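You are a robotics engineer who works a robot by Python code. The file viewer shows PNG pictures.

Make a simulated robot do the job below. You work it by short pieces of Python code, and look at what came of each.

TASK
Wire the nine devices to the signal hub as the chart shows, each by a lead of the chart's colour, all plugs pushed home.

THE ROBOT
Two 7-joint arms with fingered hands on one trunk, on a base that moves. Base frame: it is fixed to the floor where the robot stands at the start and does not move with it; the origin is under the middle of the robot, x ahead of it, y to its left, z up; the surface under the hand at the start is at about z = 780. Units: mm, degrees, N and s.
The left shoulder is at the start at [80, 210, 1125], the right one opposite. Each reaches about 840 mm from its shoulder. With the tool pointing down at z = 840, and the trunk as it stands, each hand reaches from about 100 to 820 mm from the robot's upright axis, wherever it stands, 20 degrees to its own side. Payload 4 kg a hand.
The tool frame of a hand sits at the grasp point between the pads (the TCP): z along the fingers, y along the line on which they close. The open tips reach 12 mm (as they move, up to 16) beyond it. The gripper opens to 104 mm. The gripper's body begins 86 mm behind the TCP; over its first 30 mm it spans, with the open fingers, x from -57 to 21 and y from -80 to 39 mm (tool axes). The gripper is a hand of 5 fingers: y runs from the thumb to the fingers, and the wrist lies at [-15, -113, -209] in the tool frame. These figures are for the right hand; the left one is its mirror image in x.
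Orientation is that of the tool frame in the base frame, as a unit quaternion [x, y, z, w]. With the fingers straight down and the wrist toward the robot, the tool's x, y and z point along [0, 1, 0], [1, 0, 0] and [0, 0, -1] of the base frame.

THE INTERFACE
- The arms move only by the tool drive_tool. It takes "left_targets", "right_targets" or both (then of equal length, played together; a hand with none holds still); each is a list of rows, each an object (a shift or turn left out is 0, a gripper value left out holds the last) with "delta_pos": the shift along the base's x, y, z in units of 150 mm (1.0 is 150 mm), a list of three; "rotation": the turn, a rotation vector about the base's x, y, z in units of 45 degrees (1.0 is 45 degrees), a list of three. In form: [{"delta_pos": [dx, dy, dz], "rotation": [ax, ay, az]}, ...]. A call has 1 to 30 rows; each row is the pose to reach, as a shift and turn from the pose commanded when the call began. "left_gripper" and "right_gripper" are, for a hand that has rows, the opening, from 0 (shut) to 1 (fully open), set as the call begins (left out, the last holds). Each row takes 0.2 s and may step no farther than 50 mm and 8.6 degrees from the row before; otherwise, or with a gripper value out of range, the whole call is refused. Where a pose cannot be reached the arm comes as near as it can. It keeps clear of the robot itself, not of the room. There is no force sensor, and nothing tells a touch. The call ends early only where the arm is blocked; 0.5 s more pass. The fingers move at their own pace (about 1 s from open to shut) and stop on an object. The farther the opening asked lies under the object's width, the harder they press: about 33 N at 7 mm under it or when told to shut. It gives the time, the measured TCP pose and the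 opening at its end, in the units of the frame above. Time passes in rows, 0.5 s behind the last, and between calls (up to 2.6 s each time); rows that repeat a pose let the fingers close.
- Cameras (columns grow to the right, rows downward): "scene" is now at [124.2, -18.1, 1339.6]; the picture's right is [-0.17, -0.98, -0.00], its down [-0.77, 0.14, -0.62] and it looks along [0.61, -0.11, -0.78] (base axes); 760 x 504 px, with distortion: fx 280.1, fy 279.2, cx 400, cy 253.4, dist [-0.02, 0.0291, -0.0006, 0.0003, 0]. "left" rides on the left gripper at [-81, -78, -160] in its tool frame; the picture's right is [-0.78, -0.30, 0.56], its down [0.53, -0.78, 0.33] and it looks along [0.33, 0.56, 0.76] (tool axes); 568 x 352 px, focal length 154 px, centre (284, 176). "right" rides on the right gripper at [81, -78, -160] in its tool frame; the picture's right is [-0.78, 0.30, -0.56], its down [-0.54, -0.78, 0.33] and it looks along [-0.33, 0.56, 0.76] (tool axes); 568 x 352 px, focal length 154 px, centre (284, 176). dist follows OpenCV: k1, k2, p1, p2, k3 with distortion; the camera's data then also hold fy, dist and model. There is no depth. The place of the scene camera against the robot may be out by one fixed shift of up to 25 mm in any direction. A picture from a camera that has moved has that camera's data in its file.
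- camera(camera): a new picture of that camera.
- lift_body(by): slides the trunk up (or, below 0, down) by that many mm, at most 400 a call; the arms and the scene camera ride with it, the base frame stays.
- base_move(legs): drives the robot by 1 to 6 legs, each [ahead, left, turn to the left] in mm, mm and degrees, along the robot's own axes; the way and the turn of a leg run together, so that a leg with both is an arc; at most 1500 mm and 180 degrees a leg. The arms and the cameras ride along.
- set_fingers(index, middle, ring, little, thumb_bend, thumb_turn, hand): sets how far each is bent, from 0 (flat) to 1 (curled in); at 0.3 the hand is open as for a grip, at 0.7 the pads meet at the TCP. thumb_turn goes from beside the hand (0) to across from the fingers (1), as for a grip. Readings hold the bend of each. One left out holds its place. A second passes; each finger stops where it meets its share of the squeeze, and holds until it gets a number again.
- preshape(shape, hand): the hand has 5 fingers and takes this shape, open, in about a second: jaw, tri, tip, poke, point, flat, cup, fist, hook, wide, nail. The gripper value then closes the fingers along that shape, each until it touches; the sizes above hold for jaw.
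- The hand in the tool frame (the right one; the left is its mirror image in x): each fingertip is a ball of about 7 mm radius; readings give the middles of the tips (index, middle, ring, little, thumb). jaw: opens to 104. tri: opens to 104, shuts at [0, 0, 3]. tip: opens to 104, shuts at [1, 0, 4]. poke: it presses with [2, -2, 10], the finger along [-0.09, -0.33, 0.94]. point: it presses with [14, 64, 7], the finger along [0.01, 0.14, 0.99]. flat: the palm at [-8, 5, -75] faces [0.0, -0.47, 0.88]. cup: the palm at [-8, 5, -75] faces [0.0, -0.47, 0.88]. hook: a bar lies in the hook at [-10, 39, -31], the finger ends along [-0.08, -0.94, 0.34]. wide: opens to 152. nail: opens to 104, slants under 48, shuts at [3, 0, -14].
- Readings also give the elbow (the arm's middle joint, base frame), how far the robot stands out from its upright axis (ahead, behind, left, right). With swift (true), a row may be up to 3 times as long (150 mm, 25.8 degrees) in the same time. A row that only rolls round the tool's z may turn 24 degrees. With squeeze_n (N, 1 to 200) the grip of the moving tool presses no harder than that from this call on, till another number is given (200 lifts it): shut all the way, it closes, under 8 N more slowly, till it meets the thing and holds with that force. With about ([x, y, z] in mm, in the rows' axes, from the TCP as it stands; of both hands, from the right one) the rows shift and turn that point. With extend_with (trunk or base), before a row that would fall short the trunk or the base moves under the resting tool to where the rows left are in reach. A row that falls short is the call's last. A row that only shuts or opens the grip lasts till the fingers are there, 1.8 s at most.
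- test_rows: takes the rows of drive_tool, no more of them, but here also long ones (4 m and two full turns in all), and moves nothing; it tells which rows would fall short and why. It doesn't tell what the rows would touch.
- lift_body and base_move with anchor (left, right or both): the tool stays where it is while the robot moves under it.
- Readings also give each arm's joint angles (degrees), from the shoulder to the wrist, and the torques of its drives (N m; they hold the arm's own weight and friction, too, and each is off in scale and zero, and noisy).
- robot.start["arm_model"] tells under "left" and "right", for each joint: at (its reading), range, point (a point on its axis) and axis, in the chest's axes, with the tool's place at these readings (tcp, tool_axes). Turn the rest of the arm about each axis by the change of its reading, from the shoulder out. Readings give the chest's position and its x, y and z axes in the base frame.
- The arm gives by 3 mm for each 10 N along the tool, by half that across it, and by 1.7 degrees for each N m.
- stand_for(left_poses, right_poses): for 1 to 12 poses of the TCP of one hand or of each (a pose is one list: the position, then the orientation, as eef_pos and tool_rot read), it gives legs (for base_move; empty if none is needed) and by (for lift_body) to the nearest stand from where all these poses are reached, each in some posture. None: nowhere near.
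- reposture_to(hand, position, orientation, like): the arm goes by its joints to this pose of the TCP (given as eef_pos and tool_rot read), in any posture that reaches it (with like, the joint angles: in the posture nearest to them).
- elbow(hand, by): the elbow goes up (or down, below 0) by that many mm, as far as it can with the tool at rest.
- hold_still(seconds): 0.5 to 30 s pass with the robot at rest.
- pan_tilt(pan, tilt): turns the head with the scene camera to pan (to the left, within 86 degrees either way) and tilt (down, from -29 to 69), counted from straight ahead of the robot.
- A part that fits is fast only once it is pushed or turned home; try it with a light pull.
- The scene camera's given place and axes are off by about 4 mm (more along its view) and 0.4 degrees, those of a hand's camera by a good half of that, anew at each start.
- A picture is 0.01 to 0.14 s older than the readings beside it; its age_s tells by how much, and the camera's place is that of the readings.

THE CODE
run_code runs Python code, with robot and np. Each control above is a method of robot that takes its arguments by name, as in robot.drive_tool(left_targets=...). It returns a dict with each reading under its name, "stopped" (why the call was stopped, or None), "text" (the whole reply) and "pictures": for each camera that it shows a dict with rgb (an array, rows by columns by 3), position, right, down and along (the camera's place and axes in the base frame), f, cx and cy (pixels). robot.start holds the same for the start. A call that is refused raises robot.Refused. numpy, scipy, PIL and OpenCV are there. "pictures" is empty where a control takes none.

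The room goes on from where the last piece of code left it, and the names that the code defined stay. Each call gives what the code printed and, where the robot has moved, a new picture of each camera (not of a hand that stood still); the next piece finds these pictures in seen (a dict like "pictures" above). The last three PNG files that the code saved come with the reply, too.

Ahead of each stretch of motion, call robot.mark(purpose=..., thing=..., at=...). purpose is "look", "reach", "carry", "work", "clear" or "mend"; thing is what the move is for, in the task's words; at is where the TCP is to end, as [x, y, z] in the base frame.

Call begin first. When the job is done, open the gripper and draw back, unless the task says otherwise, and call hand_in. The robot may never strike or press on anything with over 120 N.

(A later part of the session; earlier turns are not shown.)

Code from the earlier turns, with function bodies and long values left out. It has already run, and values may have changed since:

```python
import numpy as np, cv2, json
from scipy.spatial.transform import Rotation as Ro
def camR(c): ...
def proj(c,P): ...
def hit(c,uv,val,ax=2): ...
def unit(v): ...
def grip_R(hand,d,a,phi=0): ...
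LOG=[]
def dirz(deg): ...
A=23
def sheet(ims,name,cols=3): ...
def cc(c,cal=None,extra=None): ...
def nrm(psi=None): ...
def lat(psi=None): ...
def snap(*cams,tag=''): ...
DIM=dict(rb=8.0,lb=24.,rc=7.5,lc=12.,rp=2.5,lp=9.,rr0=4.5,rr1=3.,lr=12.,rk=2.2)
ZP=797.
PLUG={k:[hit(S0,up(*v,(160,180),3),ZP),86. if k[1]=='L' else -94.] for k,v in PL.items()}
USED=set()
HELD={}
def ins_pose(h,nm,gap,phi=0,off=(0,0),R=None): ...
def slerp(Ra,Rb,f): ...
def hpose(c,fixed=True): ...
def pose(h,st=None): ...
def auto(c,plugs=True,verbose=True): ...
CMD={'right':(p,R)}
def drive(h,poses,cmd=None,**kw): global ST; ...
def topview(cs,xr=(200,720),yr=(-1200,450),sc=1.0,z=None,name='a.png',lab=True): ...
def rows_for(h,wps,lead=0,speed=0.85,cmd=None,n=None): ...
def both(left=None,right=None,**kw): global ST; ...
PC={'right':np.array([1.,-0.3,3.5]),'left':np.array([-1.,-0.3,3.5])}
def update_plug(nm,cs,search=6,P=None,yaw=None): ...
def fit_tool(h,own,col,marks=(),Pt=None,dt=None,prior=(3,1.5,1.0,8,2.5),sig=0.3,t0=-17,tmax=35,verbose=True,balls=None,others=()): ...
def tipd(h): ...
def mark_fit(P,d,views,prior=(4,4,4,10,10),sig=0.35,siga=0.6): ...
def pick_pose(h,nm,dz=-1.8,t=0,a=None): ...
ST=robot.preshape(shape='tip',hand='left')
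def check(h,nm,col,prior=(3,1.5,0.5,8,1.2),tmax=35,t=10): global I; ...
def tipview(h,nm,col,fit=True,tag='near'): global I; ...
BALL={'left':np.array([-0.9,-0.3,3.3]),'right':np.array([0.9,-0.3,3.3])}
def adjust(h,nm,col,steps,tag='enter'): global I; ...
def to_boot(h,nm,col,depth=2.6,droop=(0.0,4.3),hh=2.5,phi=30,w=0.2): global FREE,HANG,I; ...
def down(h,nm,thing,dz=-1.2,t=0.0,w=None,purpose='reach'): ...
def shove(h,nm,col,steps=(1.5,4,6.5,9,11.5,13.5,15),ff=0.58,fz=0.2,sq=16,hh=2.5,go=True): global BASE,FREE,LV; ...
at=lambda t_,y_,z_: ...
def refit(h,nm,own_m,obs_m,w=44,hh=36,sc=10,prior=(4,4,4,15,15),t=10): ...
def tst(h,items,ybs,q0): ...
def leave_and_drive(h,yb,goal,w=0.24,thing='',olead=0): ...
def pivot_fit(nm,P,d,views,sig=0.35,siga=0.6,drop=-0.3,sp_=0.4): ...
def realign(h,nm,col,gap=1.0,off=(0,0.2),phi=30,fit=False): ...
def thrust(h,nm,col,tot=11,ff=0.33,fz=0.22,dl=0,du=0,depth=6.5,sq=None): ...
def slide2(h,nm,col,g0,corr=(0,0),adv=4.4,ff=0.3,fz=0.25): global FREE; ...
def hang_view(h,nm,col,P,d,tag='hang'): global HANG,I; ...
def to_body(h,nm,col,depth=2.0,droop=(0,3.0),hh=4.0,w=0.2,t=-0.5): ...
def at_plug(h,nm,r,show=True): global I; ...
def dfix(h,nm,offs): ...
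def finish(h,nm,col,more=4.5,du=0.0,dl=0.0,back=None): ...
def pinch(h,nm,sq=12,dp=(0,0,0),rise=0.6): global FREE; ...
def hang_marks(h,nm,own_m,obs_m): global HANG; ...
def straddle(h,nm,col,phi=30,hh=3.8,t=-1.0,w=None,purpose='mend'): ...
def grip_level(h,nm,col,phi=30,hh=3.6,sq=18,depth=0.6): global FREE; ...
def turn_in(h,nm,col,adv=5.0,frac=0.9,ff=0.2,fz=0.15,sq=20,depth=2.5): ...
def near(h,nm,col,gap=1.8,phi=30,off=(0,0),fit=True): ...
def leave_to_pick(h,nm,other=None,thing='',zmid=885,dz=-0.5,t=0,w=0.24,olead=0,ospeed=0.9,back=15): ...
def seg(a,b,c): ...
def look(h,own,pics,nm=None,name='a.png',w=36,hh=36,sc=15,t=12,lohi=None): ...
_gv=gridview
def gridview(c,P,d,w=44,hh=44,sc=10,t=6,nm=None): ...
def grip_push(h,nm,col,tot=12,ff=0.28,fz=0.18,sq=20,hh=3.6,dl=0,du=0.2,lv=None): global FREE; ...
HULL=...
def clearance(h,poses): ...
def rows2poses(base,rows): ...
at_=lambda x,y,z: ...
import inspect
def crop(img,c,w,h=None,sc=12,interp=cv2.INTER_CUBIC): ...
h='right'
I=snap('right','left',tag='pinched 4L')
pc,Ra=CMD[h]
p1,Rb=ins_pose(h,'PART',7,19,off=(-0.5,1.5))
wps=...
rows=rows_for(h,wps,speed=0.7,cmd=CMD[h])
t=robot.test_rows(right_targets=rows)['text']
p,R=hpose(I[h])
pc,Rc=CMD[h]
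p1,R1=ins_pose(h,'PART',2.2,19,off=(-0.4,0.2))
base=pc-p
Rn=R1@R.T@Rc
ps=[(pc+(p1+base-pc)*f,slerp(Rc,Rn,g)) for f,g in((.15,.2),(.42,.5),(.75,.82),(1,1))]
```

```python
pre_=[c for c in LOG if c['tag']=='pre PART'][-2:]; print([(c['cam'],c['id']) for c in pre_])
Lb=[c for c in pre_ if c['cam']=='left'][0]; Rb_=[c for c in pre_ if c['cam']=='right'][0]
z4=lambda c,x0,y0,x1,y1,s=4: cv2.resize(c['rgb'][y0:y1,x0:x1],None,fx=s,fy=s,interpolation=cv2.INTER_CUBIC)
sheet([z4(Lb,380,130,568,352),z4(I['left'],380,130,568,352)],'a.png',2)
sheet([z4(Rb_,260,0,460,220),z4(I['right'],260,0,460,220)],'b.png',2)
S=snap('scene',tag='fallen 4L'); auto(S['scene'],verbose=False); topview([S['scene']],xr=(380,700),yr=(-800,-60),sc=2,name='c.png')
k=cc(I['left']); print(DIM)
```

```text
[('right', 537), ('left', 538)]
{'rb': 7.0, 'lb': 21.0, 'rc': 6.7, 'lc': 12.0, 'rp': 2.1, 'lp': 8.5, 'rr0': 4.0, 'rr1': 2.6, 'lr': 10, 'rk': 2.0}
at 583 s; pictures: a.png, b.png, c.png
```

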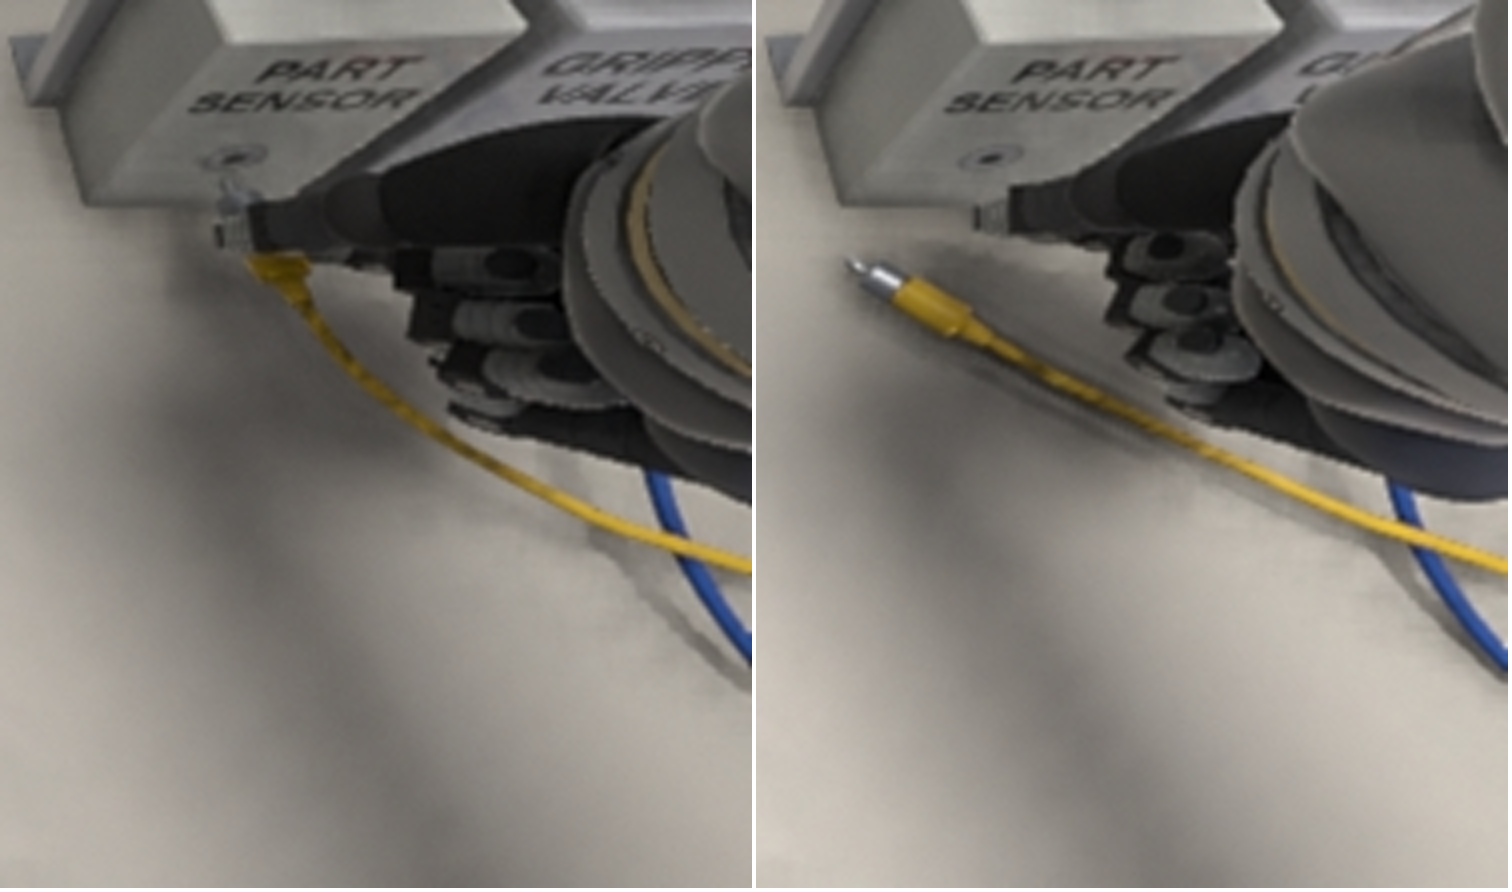

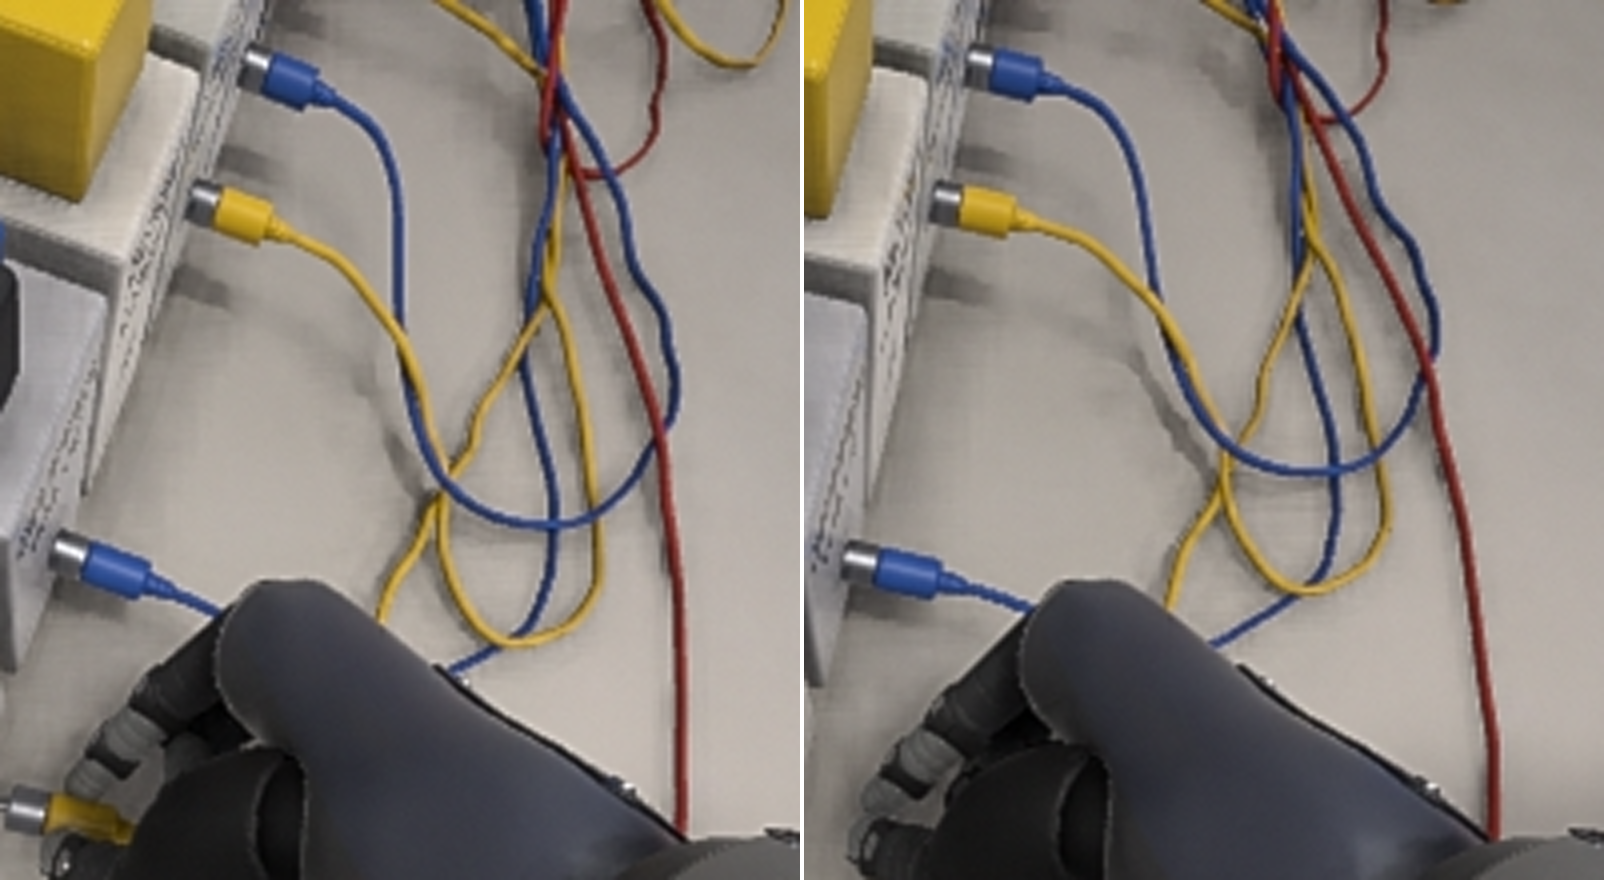

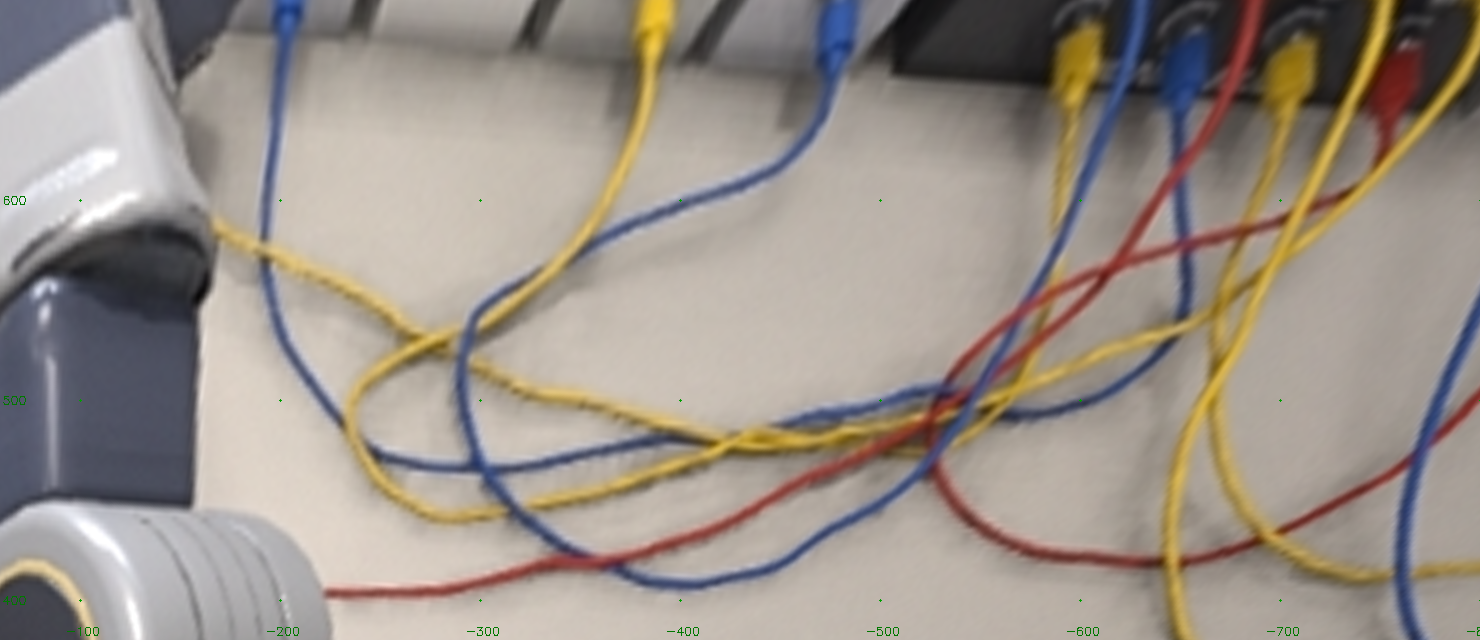

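```python
k=cc(I['left']); a=hit(k,(380+(932-756)/4,130+308/4),ZP); b=hit(k,(380+(850-756)/4,130+263/4),ZP); yw=np.degrees(np.arctan2(*(b-a)[[1,0]]))
update_plug('4L',[I['left']],P=a,yaw=yw)
P,yaw=PLUG['4L']; sheet([gridview(I[c],P,dirz(yaw),w=50,hh=36,sc=10,t=0)[i] for i in(0,1) for c in('left','right')],'a.png',2)
print(HULL.shape, HULL.min(0),HULL.max(0)); print(np.round(HULL))
for ro in(1,-4,-8):
    Rg=grip_R('right',dirz(yaw),A,ro); pg=P-Rg@PC['right']; print(ro,clearance('right',[(pg,Rg)]),(Rg@[0,24,0])[2])
```

```text
4L [643.2  -91.2  789.29] 45.9 q 0.082 moved [13.27 -5.53]
(33, 3) [ -57.  -80. -160.] [100.  50.   8.]
[[  22.   47.  -30.]
 [  22.   50.  -50.]
 [  22.   42.  -75.]
 [  22.   39. -110.]
 [   5.   47.  -30.]
 [   5.   50.  -50.]
 [   5.   42.  -75.]
 [   5.   39. -110.]
 [ -12.   47.  -30.]
 [ -12.   50.  -50.]
 [ -12.   42.  -75.]
 [ -12.   39. -110.]
 [ -30.   47.  -30.]
 [ -30.   50.  -50.]
 [ -30.   42.  -75.]
 [ -30.   39. -110.]
 [ -45.   38.  -30.]
 [ -45.   41.  -55.]
 [ -45.   39.  -85.]
 [ -45.   39. -115.]
 [ -57.   38.  -30.]
 [ -57.   41.  -55.]
 [ -57.   39.  -85.]
 [ -57.   39. -115.]
 [   8.   28.    8.]
 [  -8.   28.    8.]
 [   8.   38.  -12.]
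 [   8.  -28.    8.]
 [  20.  -45.  -50.]
 [  21.  -80. -100.]
 [ -57.  -80. -100.]
 [ 100.  -78. -160.]
 [  81.  -78. -135.]]
1 [8] -0.4188577544948051
-4 [11] 1.6741553698590066
-8 [13] 3.340154423041571
at 583 s; pictures: a.png
```

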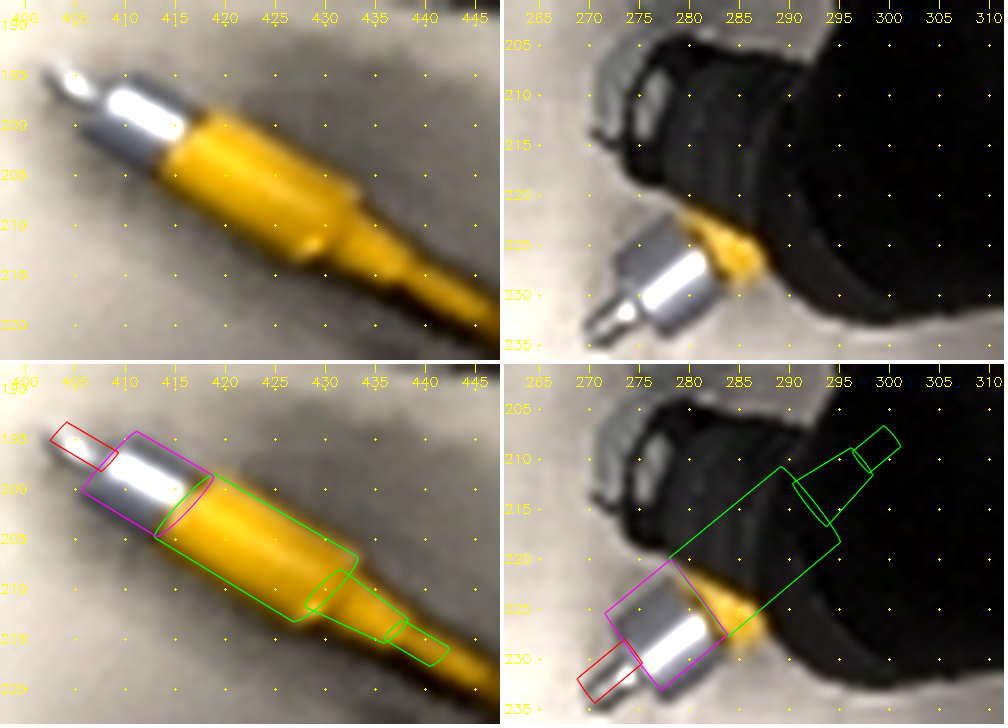

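```python
def long_rows(h,poses):
    p0,R0_=pose(h); return [{'delta_pos':((p-p0)/150).tolist(),'rotation':(np.degrees(Ro.from_matrix(R@R0_.T).as_rotvec())/45).tolist()} for p,R in poses]
def left_on(P,d,t=19.5,tilt=45,roll=20,hh=1.5):
    R=grip_R('left',-d,tilt,roll); v=unit(-(R[:,2]-d*(R[:,2]@d))); return P+d*t-v*hh-R@BALL['left'],R,v
Ph=np.array([565,-58,822.]); dh=dirz(78); Rh=grip_R('right',dh,A,0); ph=Ph-Rh@PC['right']
pg,Rg=pick_pose('right','4L',-0.6,0)
for tilt,roll,t in[(45,20,19.5),(45,20,16),(50,0,19.5),(45,20,40)]:
    pl,Rl,vl=left_on(Ph,dh,t,tilt,roll); L0=pose('left')
    rr=[(pg+[0,0,30],Rg),(pg,Rg),(pg+[0,0,20],Rg),(ph,Rh),(ph,Rh),(ph,Rh),(ph,Rh)]
    ll=[L0,L0,L0,(pl+vl*30+dh*60,Rl),(pl+vl*20+dh*20,Rl),(pl+vl*10+dh*5,Rl),(pl,Rl)]
    r=robot.test_rows(left_targets=long_rows('left',ll),right_targets=long_rows('right',rr)); print(tilt,roll,t,pl.round(),'wrist',(pl+Rl@[15,-113,-209]).round(),'cams',(pl+Rl@[-81,-78,-160]).round(),(ph+Rh@[81,-78,-160]).round(),'\n',r['text'][:700],'\n')
```

```text
45 20 19.5 [570. -36. 822.] wrist [545. 131. 990.] cams [ 567.   22. 1009.] [ 491.  -32. 1004.] 
 every row is in reach
left fingertips at the last pose, as now bent (base frame): [[588.0, -40.0, 813.0], [584.0, 4.0, 850.0], [583.0, 23.0, 846.0], [584.0, 35.0, 843.0], [550.0, -31.0, 828.0]]
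right fingertips at the last pose, as now bent (base frame): [[572.0, -60.0, 822.0], [558.0, -88.0, 865.0], [550.0, -105.0, 867.0], [547.0, -117.0, 869.0], [559.0, -60.0, 822.0]] 

45 20 16 [569. -40. 822.] wrist [544. 128. 990.] cams [ 566.   18. 1009.] [ 491.  -32. 1004.] 
 every row is in reach
left fingertips at the last pose, as now bent (base frame): [[587.0, -43.0, 813.0], [583.0, 0.0, 850.0], [583.0, 19.0, 846.0], [583.0, 31.0, 843.0], [549.0, -34.0, 828.0]]
right fingertips at the last pose, as now bent (base frame): [[572.0, -60.0, 822.0], [558.0, -88.0, 865.0], [550.0, -105.0, 867.0], [547.0, -117.0, 869.0], [559.0, -60.0, 822.0]] 

50 0 19.5 [570. -36. 822.] wrist [495. 154. 945.] cams [508.  49. 987.] [ 491.  -32. 1004.] 
 every row is in reach
left fingertips at the last pose, as now bent (base frame): [[590.0, -40.0, 820.0], [575.0, 8.0, 847.0], [576.0, 26.0, 839.0], [577.0, 38.0, 835.0], [550.0, -31.0, 820.0]]
right fingertips at the last pose, as now bent (base frame): [[572.0, -60.0, 822.0], [558.0, -88.0, 865.0], [550.0, -105.0, 867.0], [547.0, -117.0, 869.0], [559.0, -60.0, 822.0]] 

45 20 40 [574. -16. 822.] wrist [549. 151. 990.] cams [ 571.   42. 1009.] [ 491.  -32. 1004.] 
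 every row is in reach
left fingertips at the last pose, as now bent (base frame): [[592.0, -20.0, 813.0], [588.0, 24.0, 850.0], [588.0, 43.0, 846.0], [588.0, 55.0, 843.0], [554.0, -11.0, 828.0]]
right fingertips at the last pose, as now bent (base frame): [[572.0, -60.0, 822.0], [558.0, -88.0, 865.0], [550.0, -105.0, 867.0], [547.0, -117.0, 869.0], [559.0, -60.0, 822.0]]
at 583 s; pictures: scene
```

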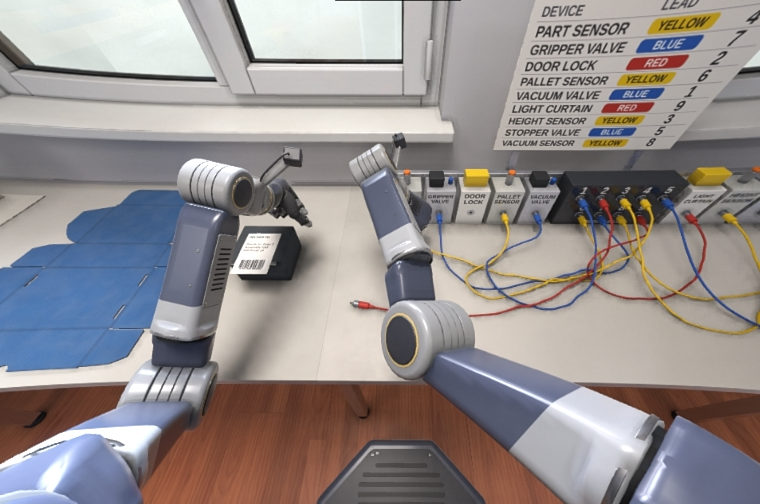

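```python
pl,Rl,vl=left_on(Ph,dh,0,45,20); print(robot.test_rows(left_targets=long_rows('left',[L0,(pl+vl*60+dh*60,Rl),(pl,Rl)]),right_targets=long_rows('right',[(ph,Rh)]*3))['text'][:300])
PLUG['4L'][0]=PLUG['4L'][0]+[-0.6,0.6,0]
pg,Rg=pick_pose(h,'4L',-0.6,-0.5); p0,R0_=pose(h)
wps=[(pg+[-5,3,26],slerp(R0_,Rg,.93)),(pg+[-1,0.5,9],Rg),(pg,Rg)]
rows=rows_for(h,wps,speed=0.65); ps=rows2poses(h,rows) if rows2poses.__code__.co_argcount==2 else None
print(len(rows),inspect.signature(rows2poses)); print(clearance(h,[(p0+(wps[0][0]-p0)*f,slerp(R0_,wps[0][1],f)) for f in np.linspace(0,1,6)]+wps))
```

```text
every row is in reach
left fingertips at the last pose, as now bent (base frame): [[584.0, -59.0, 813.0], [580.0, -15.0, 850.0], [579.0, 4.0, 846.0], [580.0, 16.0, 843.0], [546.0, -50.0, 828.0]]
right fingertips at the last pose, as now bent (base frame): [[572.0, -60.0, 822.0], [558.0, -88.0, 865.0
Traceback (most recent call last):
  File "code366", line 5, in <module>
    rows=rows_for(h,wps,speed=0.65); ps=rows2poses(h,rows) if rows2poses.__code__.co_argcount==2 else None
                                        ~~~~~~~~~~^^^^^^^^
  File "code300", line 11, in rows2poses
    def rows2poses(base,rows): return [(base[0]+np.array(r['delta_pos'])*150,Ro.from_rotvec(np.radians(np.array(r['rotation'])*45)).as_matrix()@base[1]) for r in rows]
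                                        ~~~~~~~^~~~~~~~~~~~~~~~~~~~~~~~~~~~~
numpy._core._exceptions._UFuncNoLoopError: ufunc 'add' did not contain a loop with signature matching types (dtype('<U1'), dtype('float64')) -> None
at 583 s; pictures: scene
```

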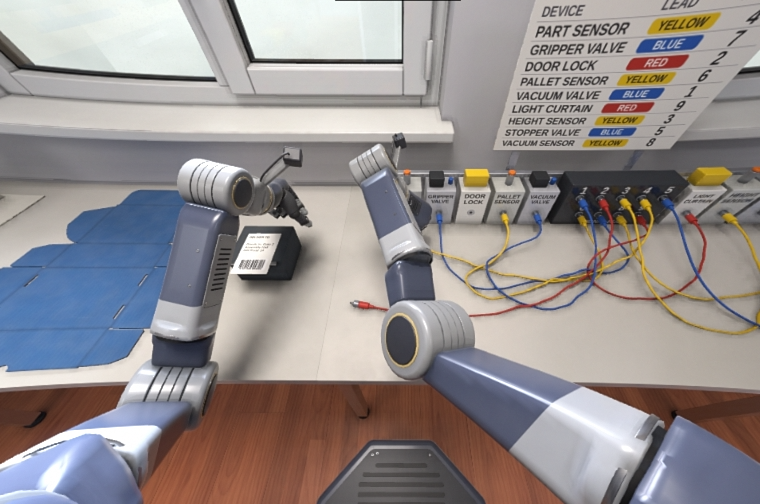

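```python
cl_=clearance(h,rows2poses(pose(h),rows)); print(len(rows),cl_)
t=robot.test_rows(right_targets=rows)['text']
if min(cl_)>=6 and t.startswith('every'):
    robot.mark(purpose='mend',thing='fallen yellow plug for PART SENSOR',at=pg.round(1).tolist()); r=both(right=rows,right_gripper=0.22); at_plug(h,'4L',r); CMD[h]=pose(h)
```

```text
16 [22, 26, 33, 34, 34, 32, 29, 27, 24, 21, 19, 16, 12, 10, 9, 9]
rows 16 t 586.1 None right [642.1, -95.8, 793.3] w 22.5 q [-43.  45.  32.  63. -42. -66.  65.] el [ 212. -133.  900.]
pinch-plug along,side,up [-2.16 -3.16  0.43] tips [0.1, 18.1, 3.8] [0.0, -18.7, 3.2]
seen: [-3.51 -3.61  0.33] yaw 0.9 fix [ 0.35 -0.43 -0.45]
at 586 s; pictures: scene, right, a.png
```

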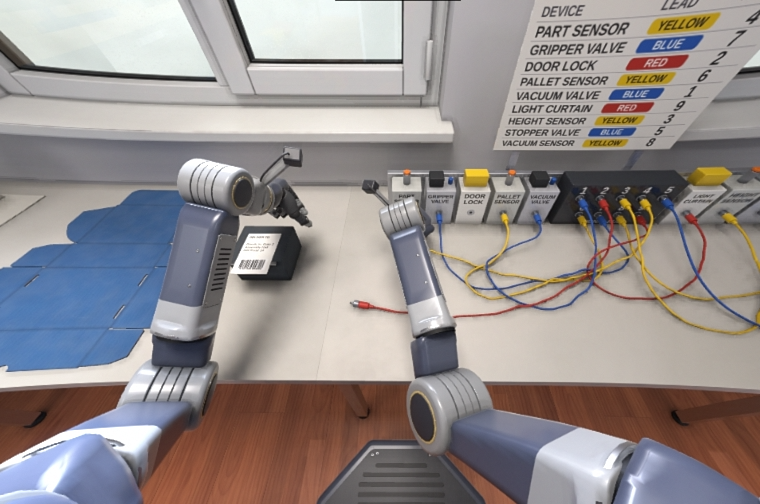

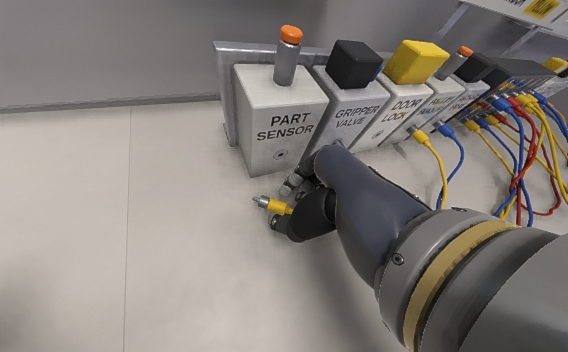

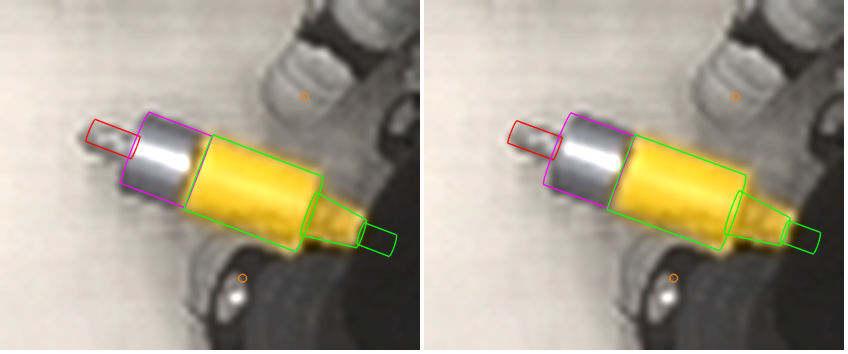

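```python
pinch(h,'4L',dp=(1.5,3.3,-0.5),rise=0.4)
I=snap('right','left',tag='pinched 4L')
for c in I.values(): auto(c,verbose=False)
HELD[h]=fit_tool(h,I[h],'y',prior=(2.5,1.5,0.4,6,0.8),tmax=35)
p,R=hpose(I[h]); sheet([gridview(I[c],p+R@HELD[h][0],R@HELD[h][1],w=56,hh=44,sc=9,t=6)[i] for i in(0,1) for c in('right','left')],'a.png',2)
```

```text
right t 587.3 None w 13.1 tips [1.5, 11.8, 3.4] [0.5, -13.0, 3.2] F [-1.36 -0.24  0.73]
tip distance 24.8 ball heights [-0.2, 0.2]
HELD [ 2.07 -0.6   3.71]
dx [ 1.7   0.46 -0.18 -3.54 -0.23] P [ 3.7  -0.14  4.2 ] d [92.2  -6.18 38.22] tip [32.28 -2.06 16.05] score 21.5
at 587 s; pictures: scene, right, a.png
```

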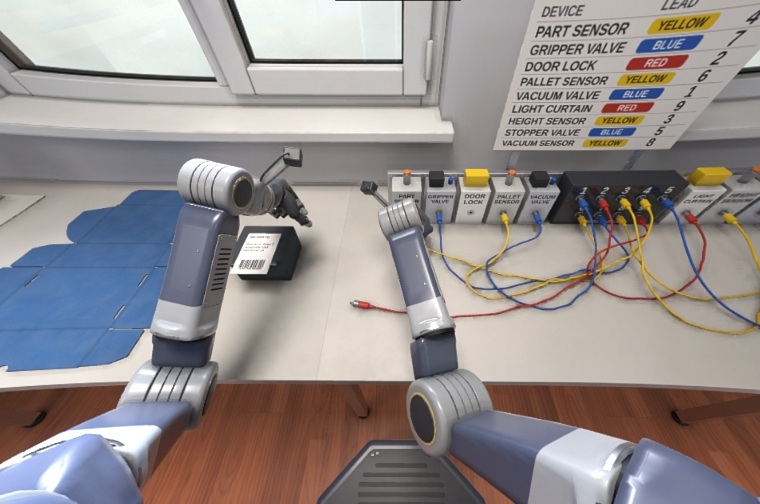

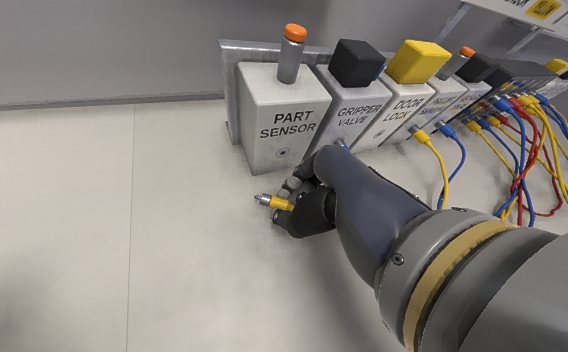

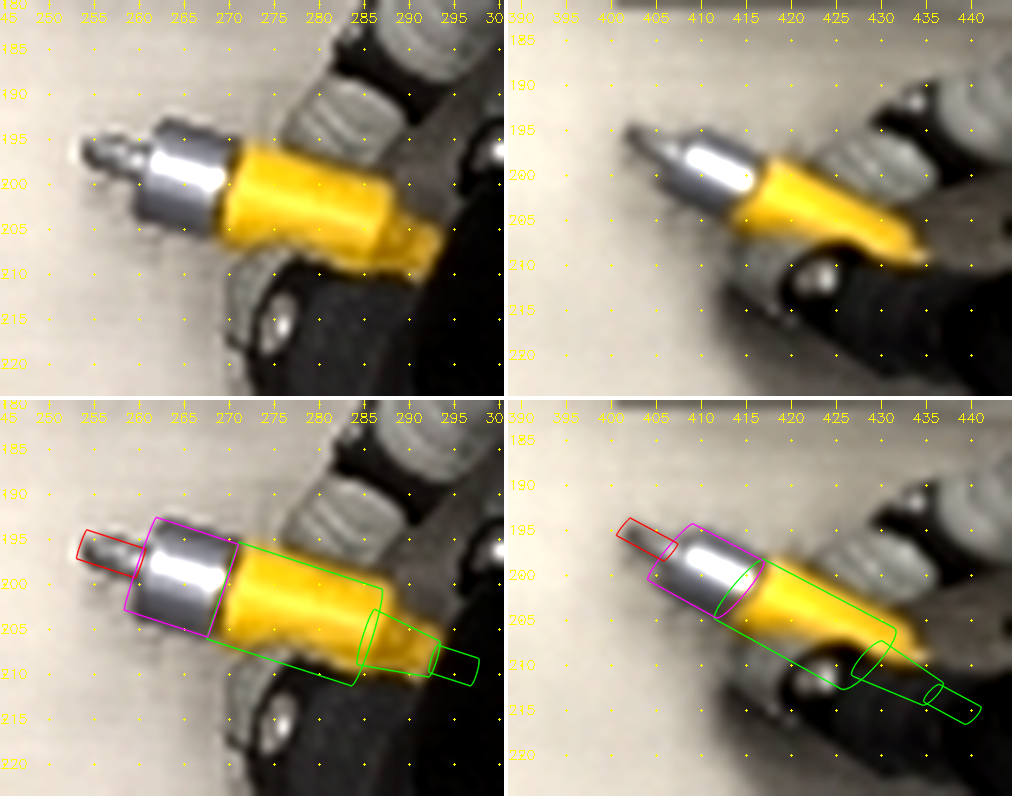

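```python
HELD[h]=(HELD[h][0]-HELD[h][1]*0.6,HELD[h][1])
Ph=np.array([574,-64,822.]); Rh=grip_R('right',dirz(79),A,0); ph=Ph-Rh@HELD[h][0]; dh=Rh@HELD[h][1]; dh=unit(dh*[1,1,0]); print(np.degrees(np.arctan2(dh[1],dh[0])))
pc,Rc=CMD[h]; rR=rows_for(h,[(pc+[-6,3,14],slerp(Rc,Rh,.06)),((pc+ph)/2+[0,3,12],slerp(Rc,Rh,.5)),(ph,Rh)],speed=0.6,cmd=CMD[h])
pl,Rl,vl=left_on(Ph,dh,29,47,17,hh=1.0); L0=pose('left')
rL=rows_for('left',[(pl+dh*55+vl*22,slerp(L0[1],Rl,.93)),(pl+dh*22+vl*5,Rl),(pl,Rl)],n=len(rR)+4)
PR=rows2poses(CMD[h],rR+[rR[-1]]*(len(rL)-len(rR))); PL=rows2poses(L0,rL); print(len(rR),len(rL))
print('tips to pin',[int(min(np.linalg.norm(a[0]+a[1]@np.array(ST['left_fingertips'][i])-(b[0]+b[1]@(HELD[h][0]+HELD[h][1]*t_))) for i in(0,4) for t_ in(0,10,20,31))) for a,b in zip(PL,PR)])
print('cams',[int(np.linalg.norm(a[0]+a[1]@[-81,-78,-160]-b[0]-b[1]@[81,-78,-160])) for a,b in zip(PL,PR)])
print(clearance(h,PR[:8])); print(robot.test_rows(left_targets=rL,right_targets=rR+[rR[-1]]*(len(rL)-len(rR)))['text'][:60])
```

```text
82.54403816428648
11 15
tips to pin [218, 212, 195, 177, 158, 139, 117, 91, 66, 45, 32, 24, 20, 20, 20]
cams [165, 163, 159, 155, 154, 153, 151, 146, 140, 131, 121, 110, 102, 98, 96]
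[10, 12, 18, 25, 32, 39, 47, 55]
every row is in reach
left fingertips at the last pose, as n
at 587 s; pictures: scene
```

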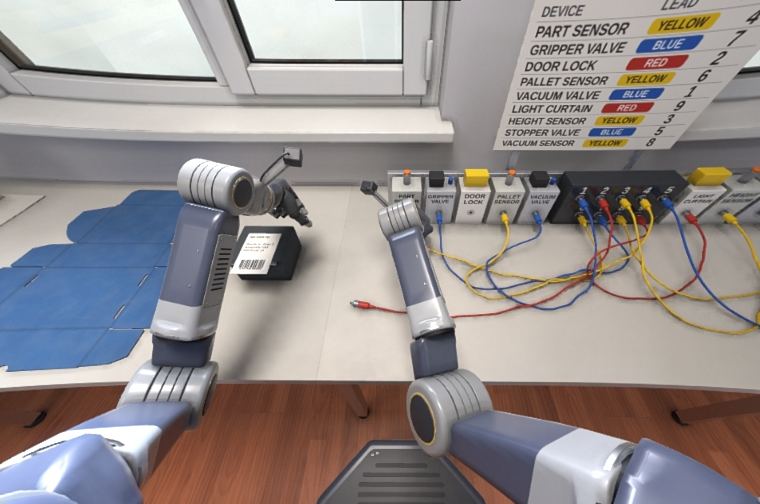

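```python
robot.mark(purpose='mend',thing='yellow plug to the left hand, for a firmer grip',at=ph.round(1).tolist())
FREE=both(left=rL,right=rR); CMD['right']=(ph,Rh); CMD['left']=(pl,Rl)
def meet_view(P,d,tag,w=70,hh=56,sc=8,t=10):
    global I
    I=snap('right','left',tag=tag)
    for c in I.values(): auto(c,verbose=False)
    meet_draw(P,d,w,hh,sc,t)
def tips_of(hh_,c=None):
    p,R=hpose(I[hh_]); return [p+R@np.array(I[hh_]['st'][hh_+'_fingertips'][i]) for i in range(5)]
def meet_draw(P,d,w=70,hh=56,sc=8,t=10):
    ims=[]
    for cn in('right','left'):
        c=I[cn]; k=cc(c); a,b=_gv(c,P,d,w=w,hh=hh,sc=sc,t=t); ctr=proj(k,P+t*d)[0]; x0=int(round(ctr[0]))-w//2;y0=int(round(ctr[1]))-hh//2
        for hn,colr in(('right',(255,128,0)),('left',(0,200,255))):
            for i,f_ in enumerate(tips_of(hn)):
                if i in(0,1,4):
                    u=proj(k,[f_,f_+camR(k)[0]*7]); cv2.circle(b,tuple(np.round((u[0]-[x0,y0]+.5)*sc).astype(int).tolist()),int(np.linalg.norm(u[1]-u[0])*sc),colr,1,cv2.LINE_AA)
        ims.append((a,b))
    sheet([ims[0][0],ims[1][0],ims[0][1],ims[1][1]],'a.png',2)
p,R=pose('right'); meet_view(p+R@HELD['right'][0],R@HELD['right'][1],'meet'); print(tipd('right'),[I[c]['fix'][:3] for c in I])
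```

```text
rows 15 t 591.4 None left [579.6, -29.2, 822.3] w 25.0 q [ 21.  39. -31.  72.  54. -75.  29.] el [254. 212. 881.] right [573.1, -68.3, 823.1] w 10.7 q [-45.  36.  33.  85. -12. -73.  23.] el [ 176. -154.  870.]
25.9 [array([ 0.95, -0.08,  0.31]), array([ 0.76, -0.5 , -0.68])]
at 591 s; pictures: scene, right, left, a.png
```

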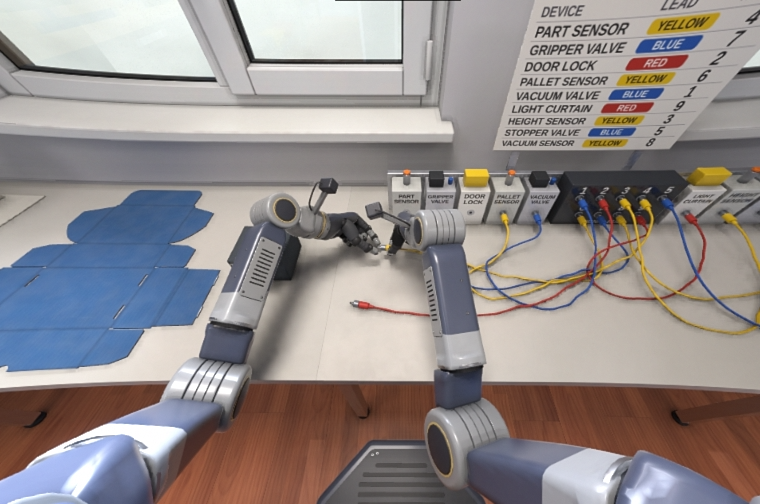

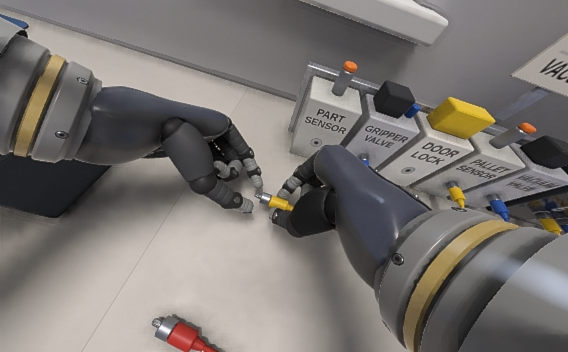

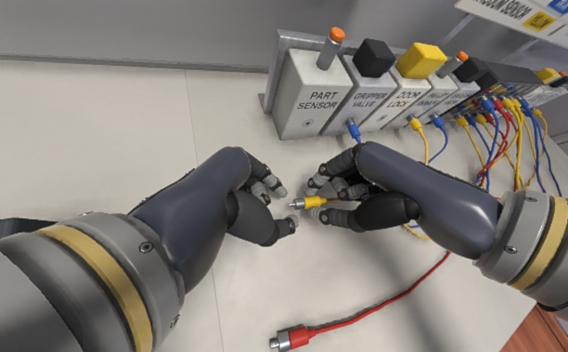

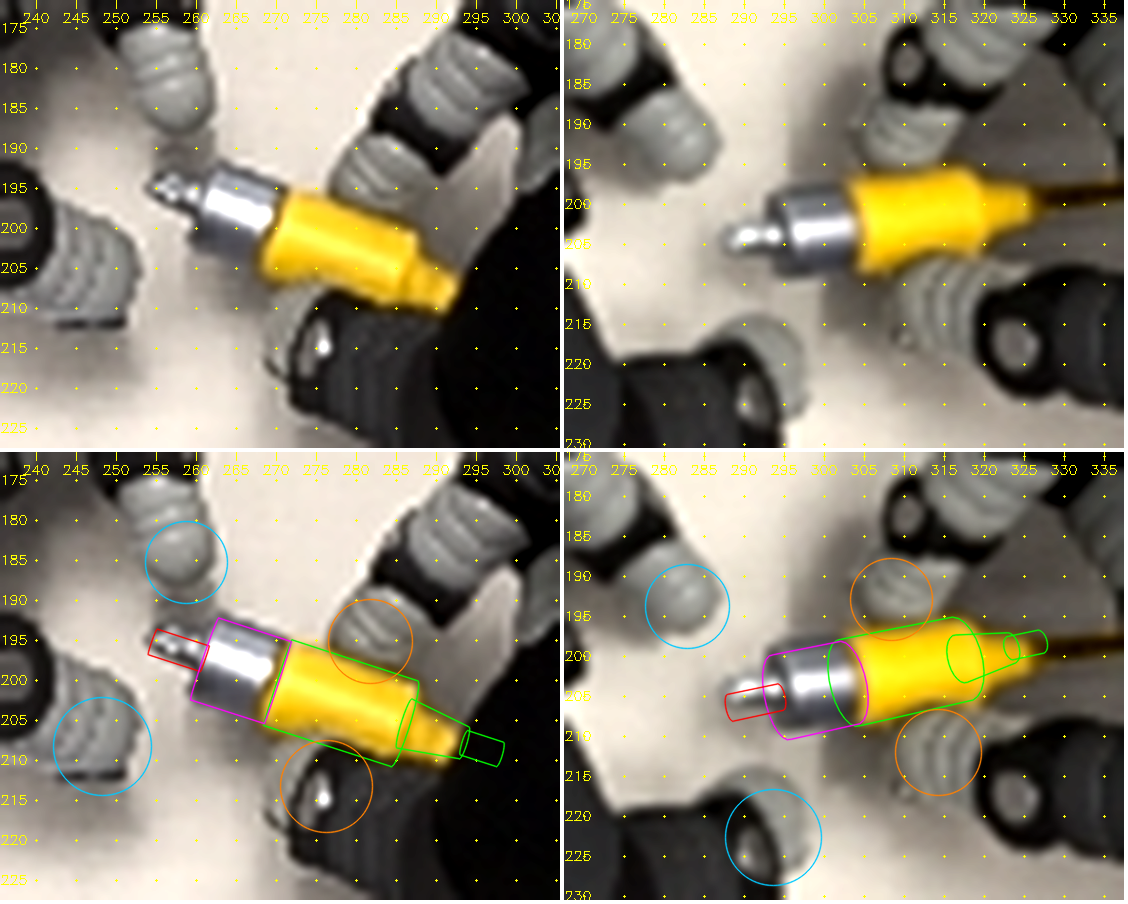

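```python
p,R=hpose(I['right']); P0,d0=p+R@HELD['right'][0],R@HELD['right'][1]
Pm,dm=mark_fit(P0,d0,[(I['right'],[(30,(255.3,194.6)),(16.5,(265.3,198.2)),(10.5,(269.9,200.2),1),(-10.5,(286,205.2)),(-19,(291.8,207.5))]),(I['left'],[(30,(288.6,204.6)),(16.5,(298.5,203.2)),(10.5,(303.6,202.3),1),(-9,(317,200.6)),(-19,(324.8,199.8))])],prior=(2,2,2,6,6))
print(Pm,dm,'in right tool',R.T@(Pm-p),R.T@dm)
def off_left(P,d,t):
    pL,RL=hpose(I['left']); v=unit(-(RL[:,2]-d*(RL[:,2]@d))); s_=np.cross(d,v); s_*=np.sign(s_@RL[:,1]); e=P+d*t-(pL+RL@PC['left']); return np.array([e@d,e@s_,e@v]),v,s_
print('sleeve from the left pinch centre: along, toward index, up',off_left(Pm,dm,19)[0]); meet_draw(Pm,dm)
for hn in('left','right'): print(hn,[np.round([(f_-Pm)@dm,(f_-Pm)@off_left(Pm,dm,0)[2],(f_-Pm)@off_left(Pm,dm,0)[1]],1) for f_ in [tips_of(hn)[i] for i in(0,4)]])
```

```text
res [-0.07 -0.11 -0.46  0.38  0.21 -0.01  0.13  0.13  0.31 -0.45  0.11 -0.19]
[573.84 -64.25 821.13] [ 0.2   0.97 -0.1 ] in right tool [2.55 1.05 3.7 ] [0.88 0.01 0.48]
sleeve from the left pinch centre: along, toward index, up [-11.97   2.46  -2.63]
left [array([33.7, 16.4, -0.5]), array([ 29.5, -24.1,   4.6])]
right [array([-0.4, 12.1,  1.2]), array([ -1.9, -13.6,  -2.7])]
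at 591 s; pictures: a.png
```

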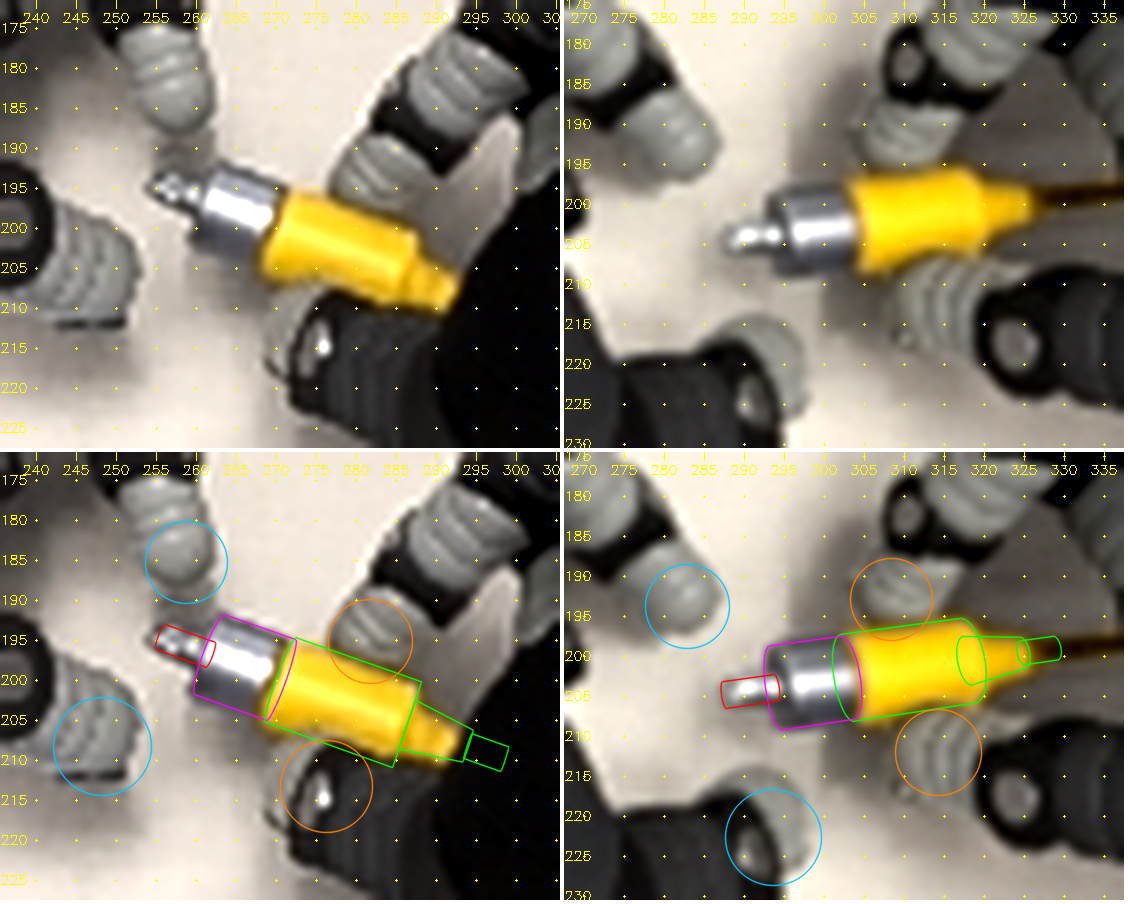

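```python
pL,RL=hpose(I['left']); CMD['left']=pose('left'); pc,Rc=CMD['left']
Rn=grip_R('left',-unit(dm*[1,1,0]),47,17); v=unit(-(Rn[:,2]-dm*(Rn[:,2]@dm))); s_=np.cross(dm,v); s_*=np.sign(s_@Rn[:,1])
pn=Pm+dm*18.5+s_*1.0-v*2.0-Rn@PC['left']; pn=pn+(pc-pL); Rn=Rn@RL.T@Rc; print(pn-pc,np.degrees(Ro.from_matrix(Rn@Rc.T).as_rotvec()))
dlt=pn-pc; al=dm*(dlt@dm); ps=[(pc+al*a_+(dlt-al)*b_,slerp(Rc,Rn,b_)) for a_,b_ in((.2,.4),(.55,.8),(.88,1),(1,1))]
robot.mark(purpose='mend',thing='left pinch on the yellow plug\'s sleeve',at=pn.round(1).tolist()); drive('left',ps,cmd=CMD['left'])
meet_view(Pm,dm,'meet2'); print(off_left(Pm,dm,18.5)[0],tipd('right'))
for hn in('left','right'): print(hn,[np.round([(f_-Pm)@dm,(f_-Pm)@off_left(Pm,dm,0)[2],(f_-Pm)@off_left(Pm,dm,0)[1]],1) for f_ in [tips_of(hn)[i] for i in(0,4)]])
```

```text
[ -0.04 -13.2   -3.92] [ 0.03  0.35 -3.92]
left t 592.5 None w 25.0 tips [0.7, 19.7, 4.0] [-0.6, -21.3, 3.0] F [ 0.15 -0.54 -0.28]
[ 0.32 -1.83  2.34] 25.9
left [array([19.7, 20.9, -4.3]), array([ 18.2, -20. ,  -1.7])]
right [array([-0.3, 11.8,  2.1]), array([ -1.9, -13.5,  -3.6])]
at 593 s; pictures: scene, left, a.png
```

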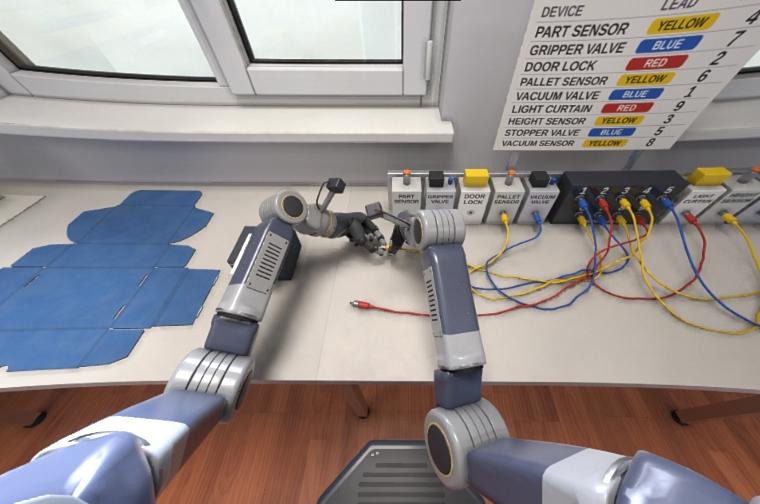

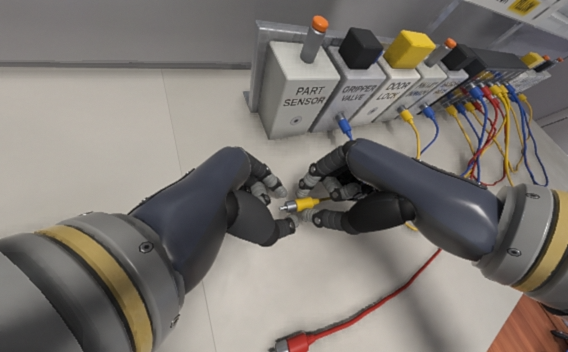

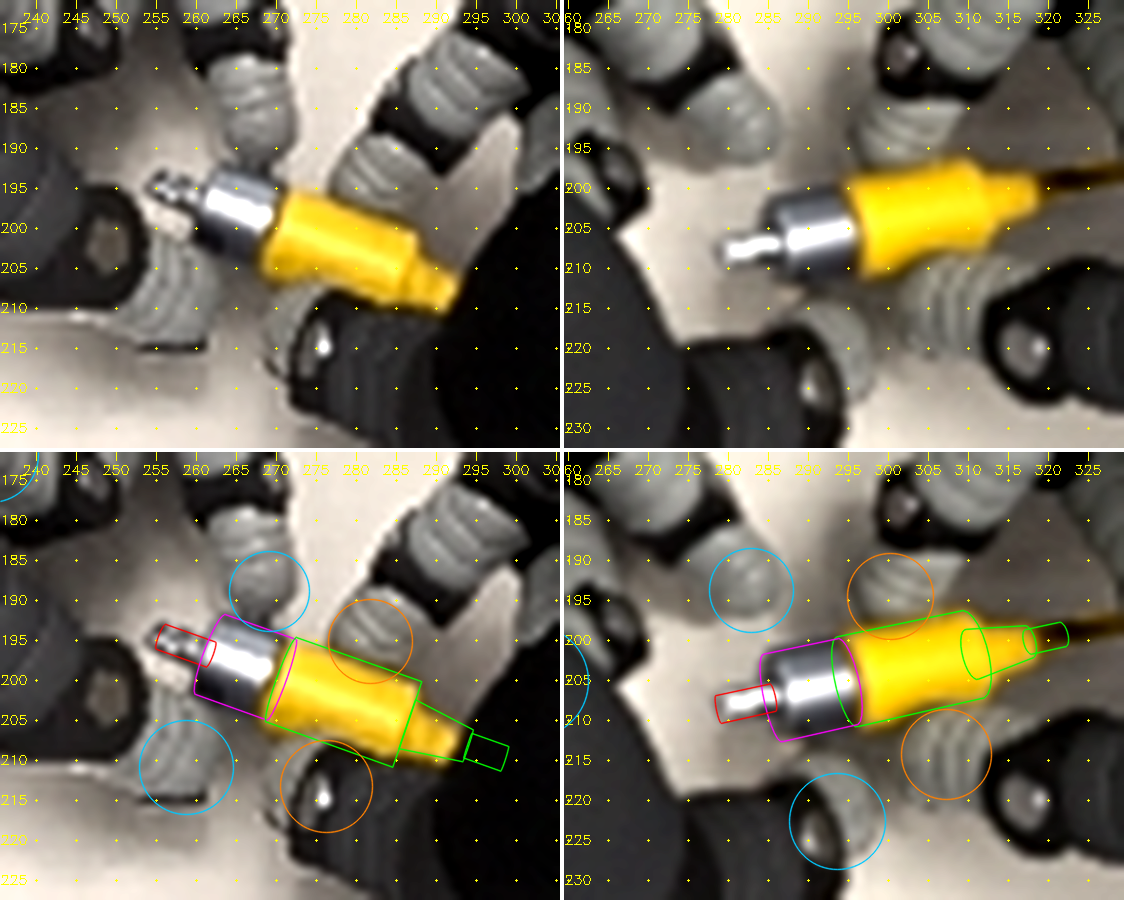

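```python
pc,Rc=CMD['left']; FREE=ST; p1=pc-dm*0.7
drive('left',[(p1,Rc),(p1,Rc),(p1,Rc)],cmd=CMD['left'],left_gripper=0.0,squeeze_n=12)
meet_view(Pm,dm,'meet3'); print(tipd('left'),tipd('right'),ST['left_width'],ST['right_width'])
for hn in('left','right'): print(hn,[np.round([(f_-Pm)@dm,(f_-Pm)@off_left(Pm,dm,0)[2],(f_-Pm)@off_left(Pm,dm,0)[1]],1) for f_ in [tips_of(hn)[i] for i in(0,4)]])
```

```text
left t 594.4 None w 8.9 tips [-1.1, 9.1, 4.7] [0.2, -13.7, 3.5] F [-0.98  0.67  0.62]
22.799999999999997 26.1 8.9 10.6
left [array([16.7,  8.7, -2.6]), array([ 17.8, -14.2,  -2. ])]
right [array([-0.3, 11.8,  2.1]), array([ -2.3, -13.4,  -4.5])]
at 594 s; pictures: scene, left, a.png
```

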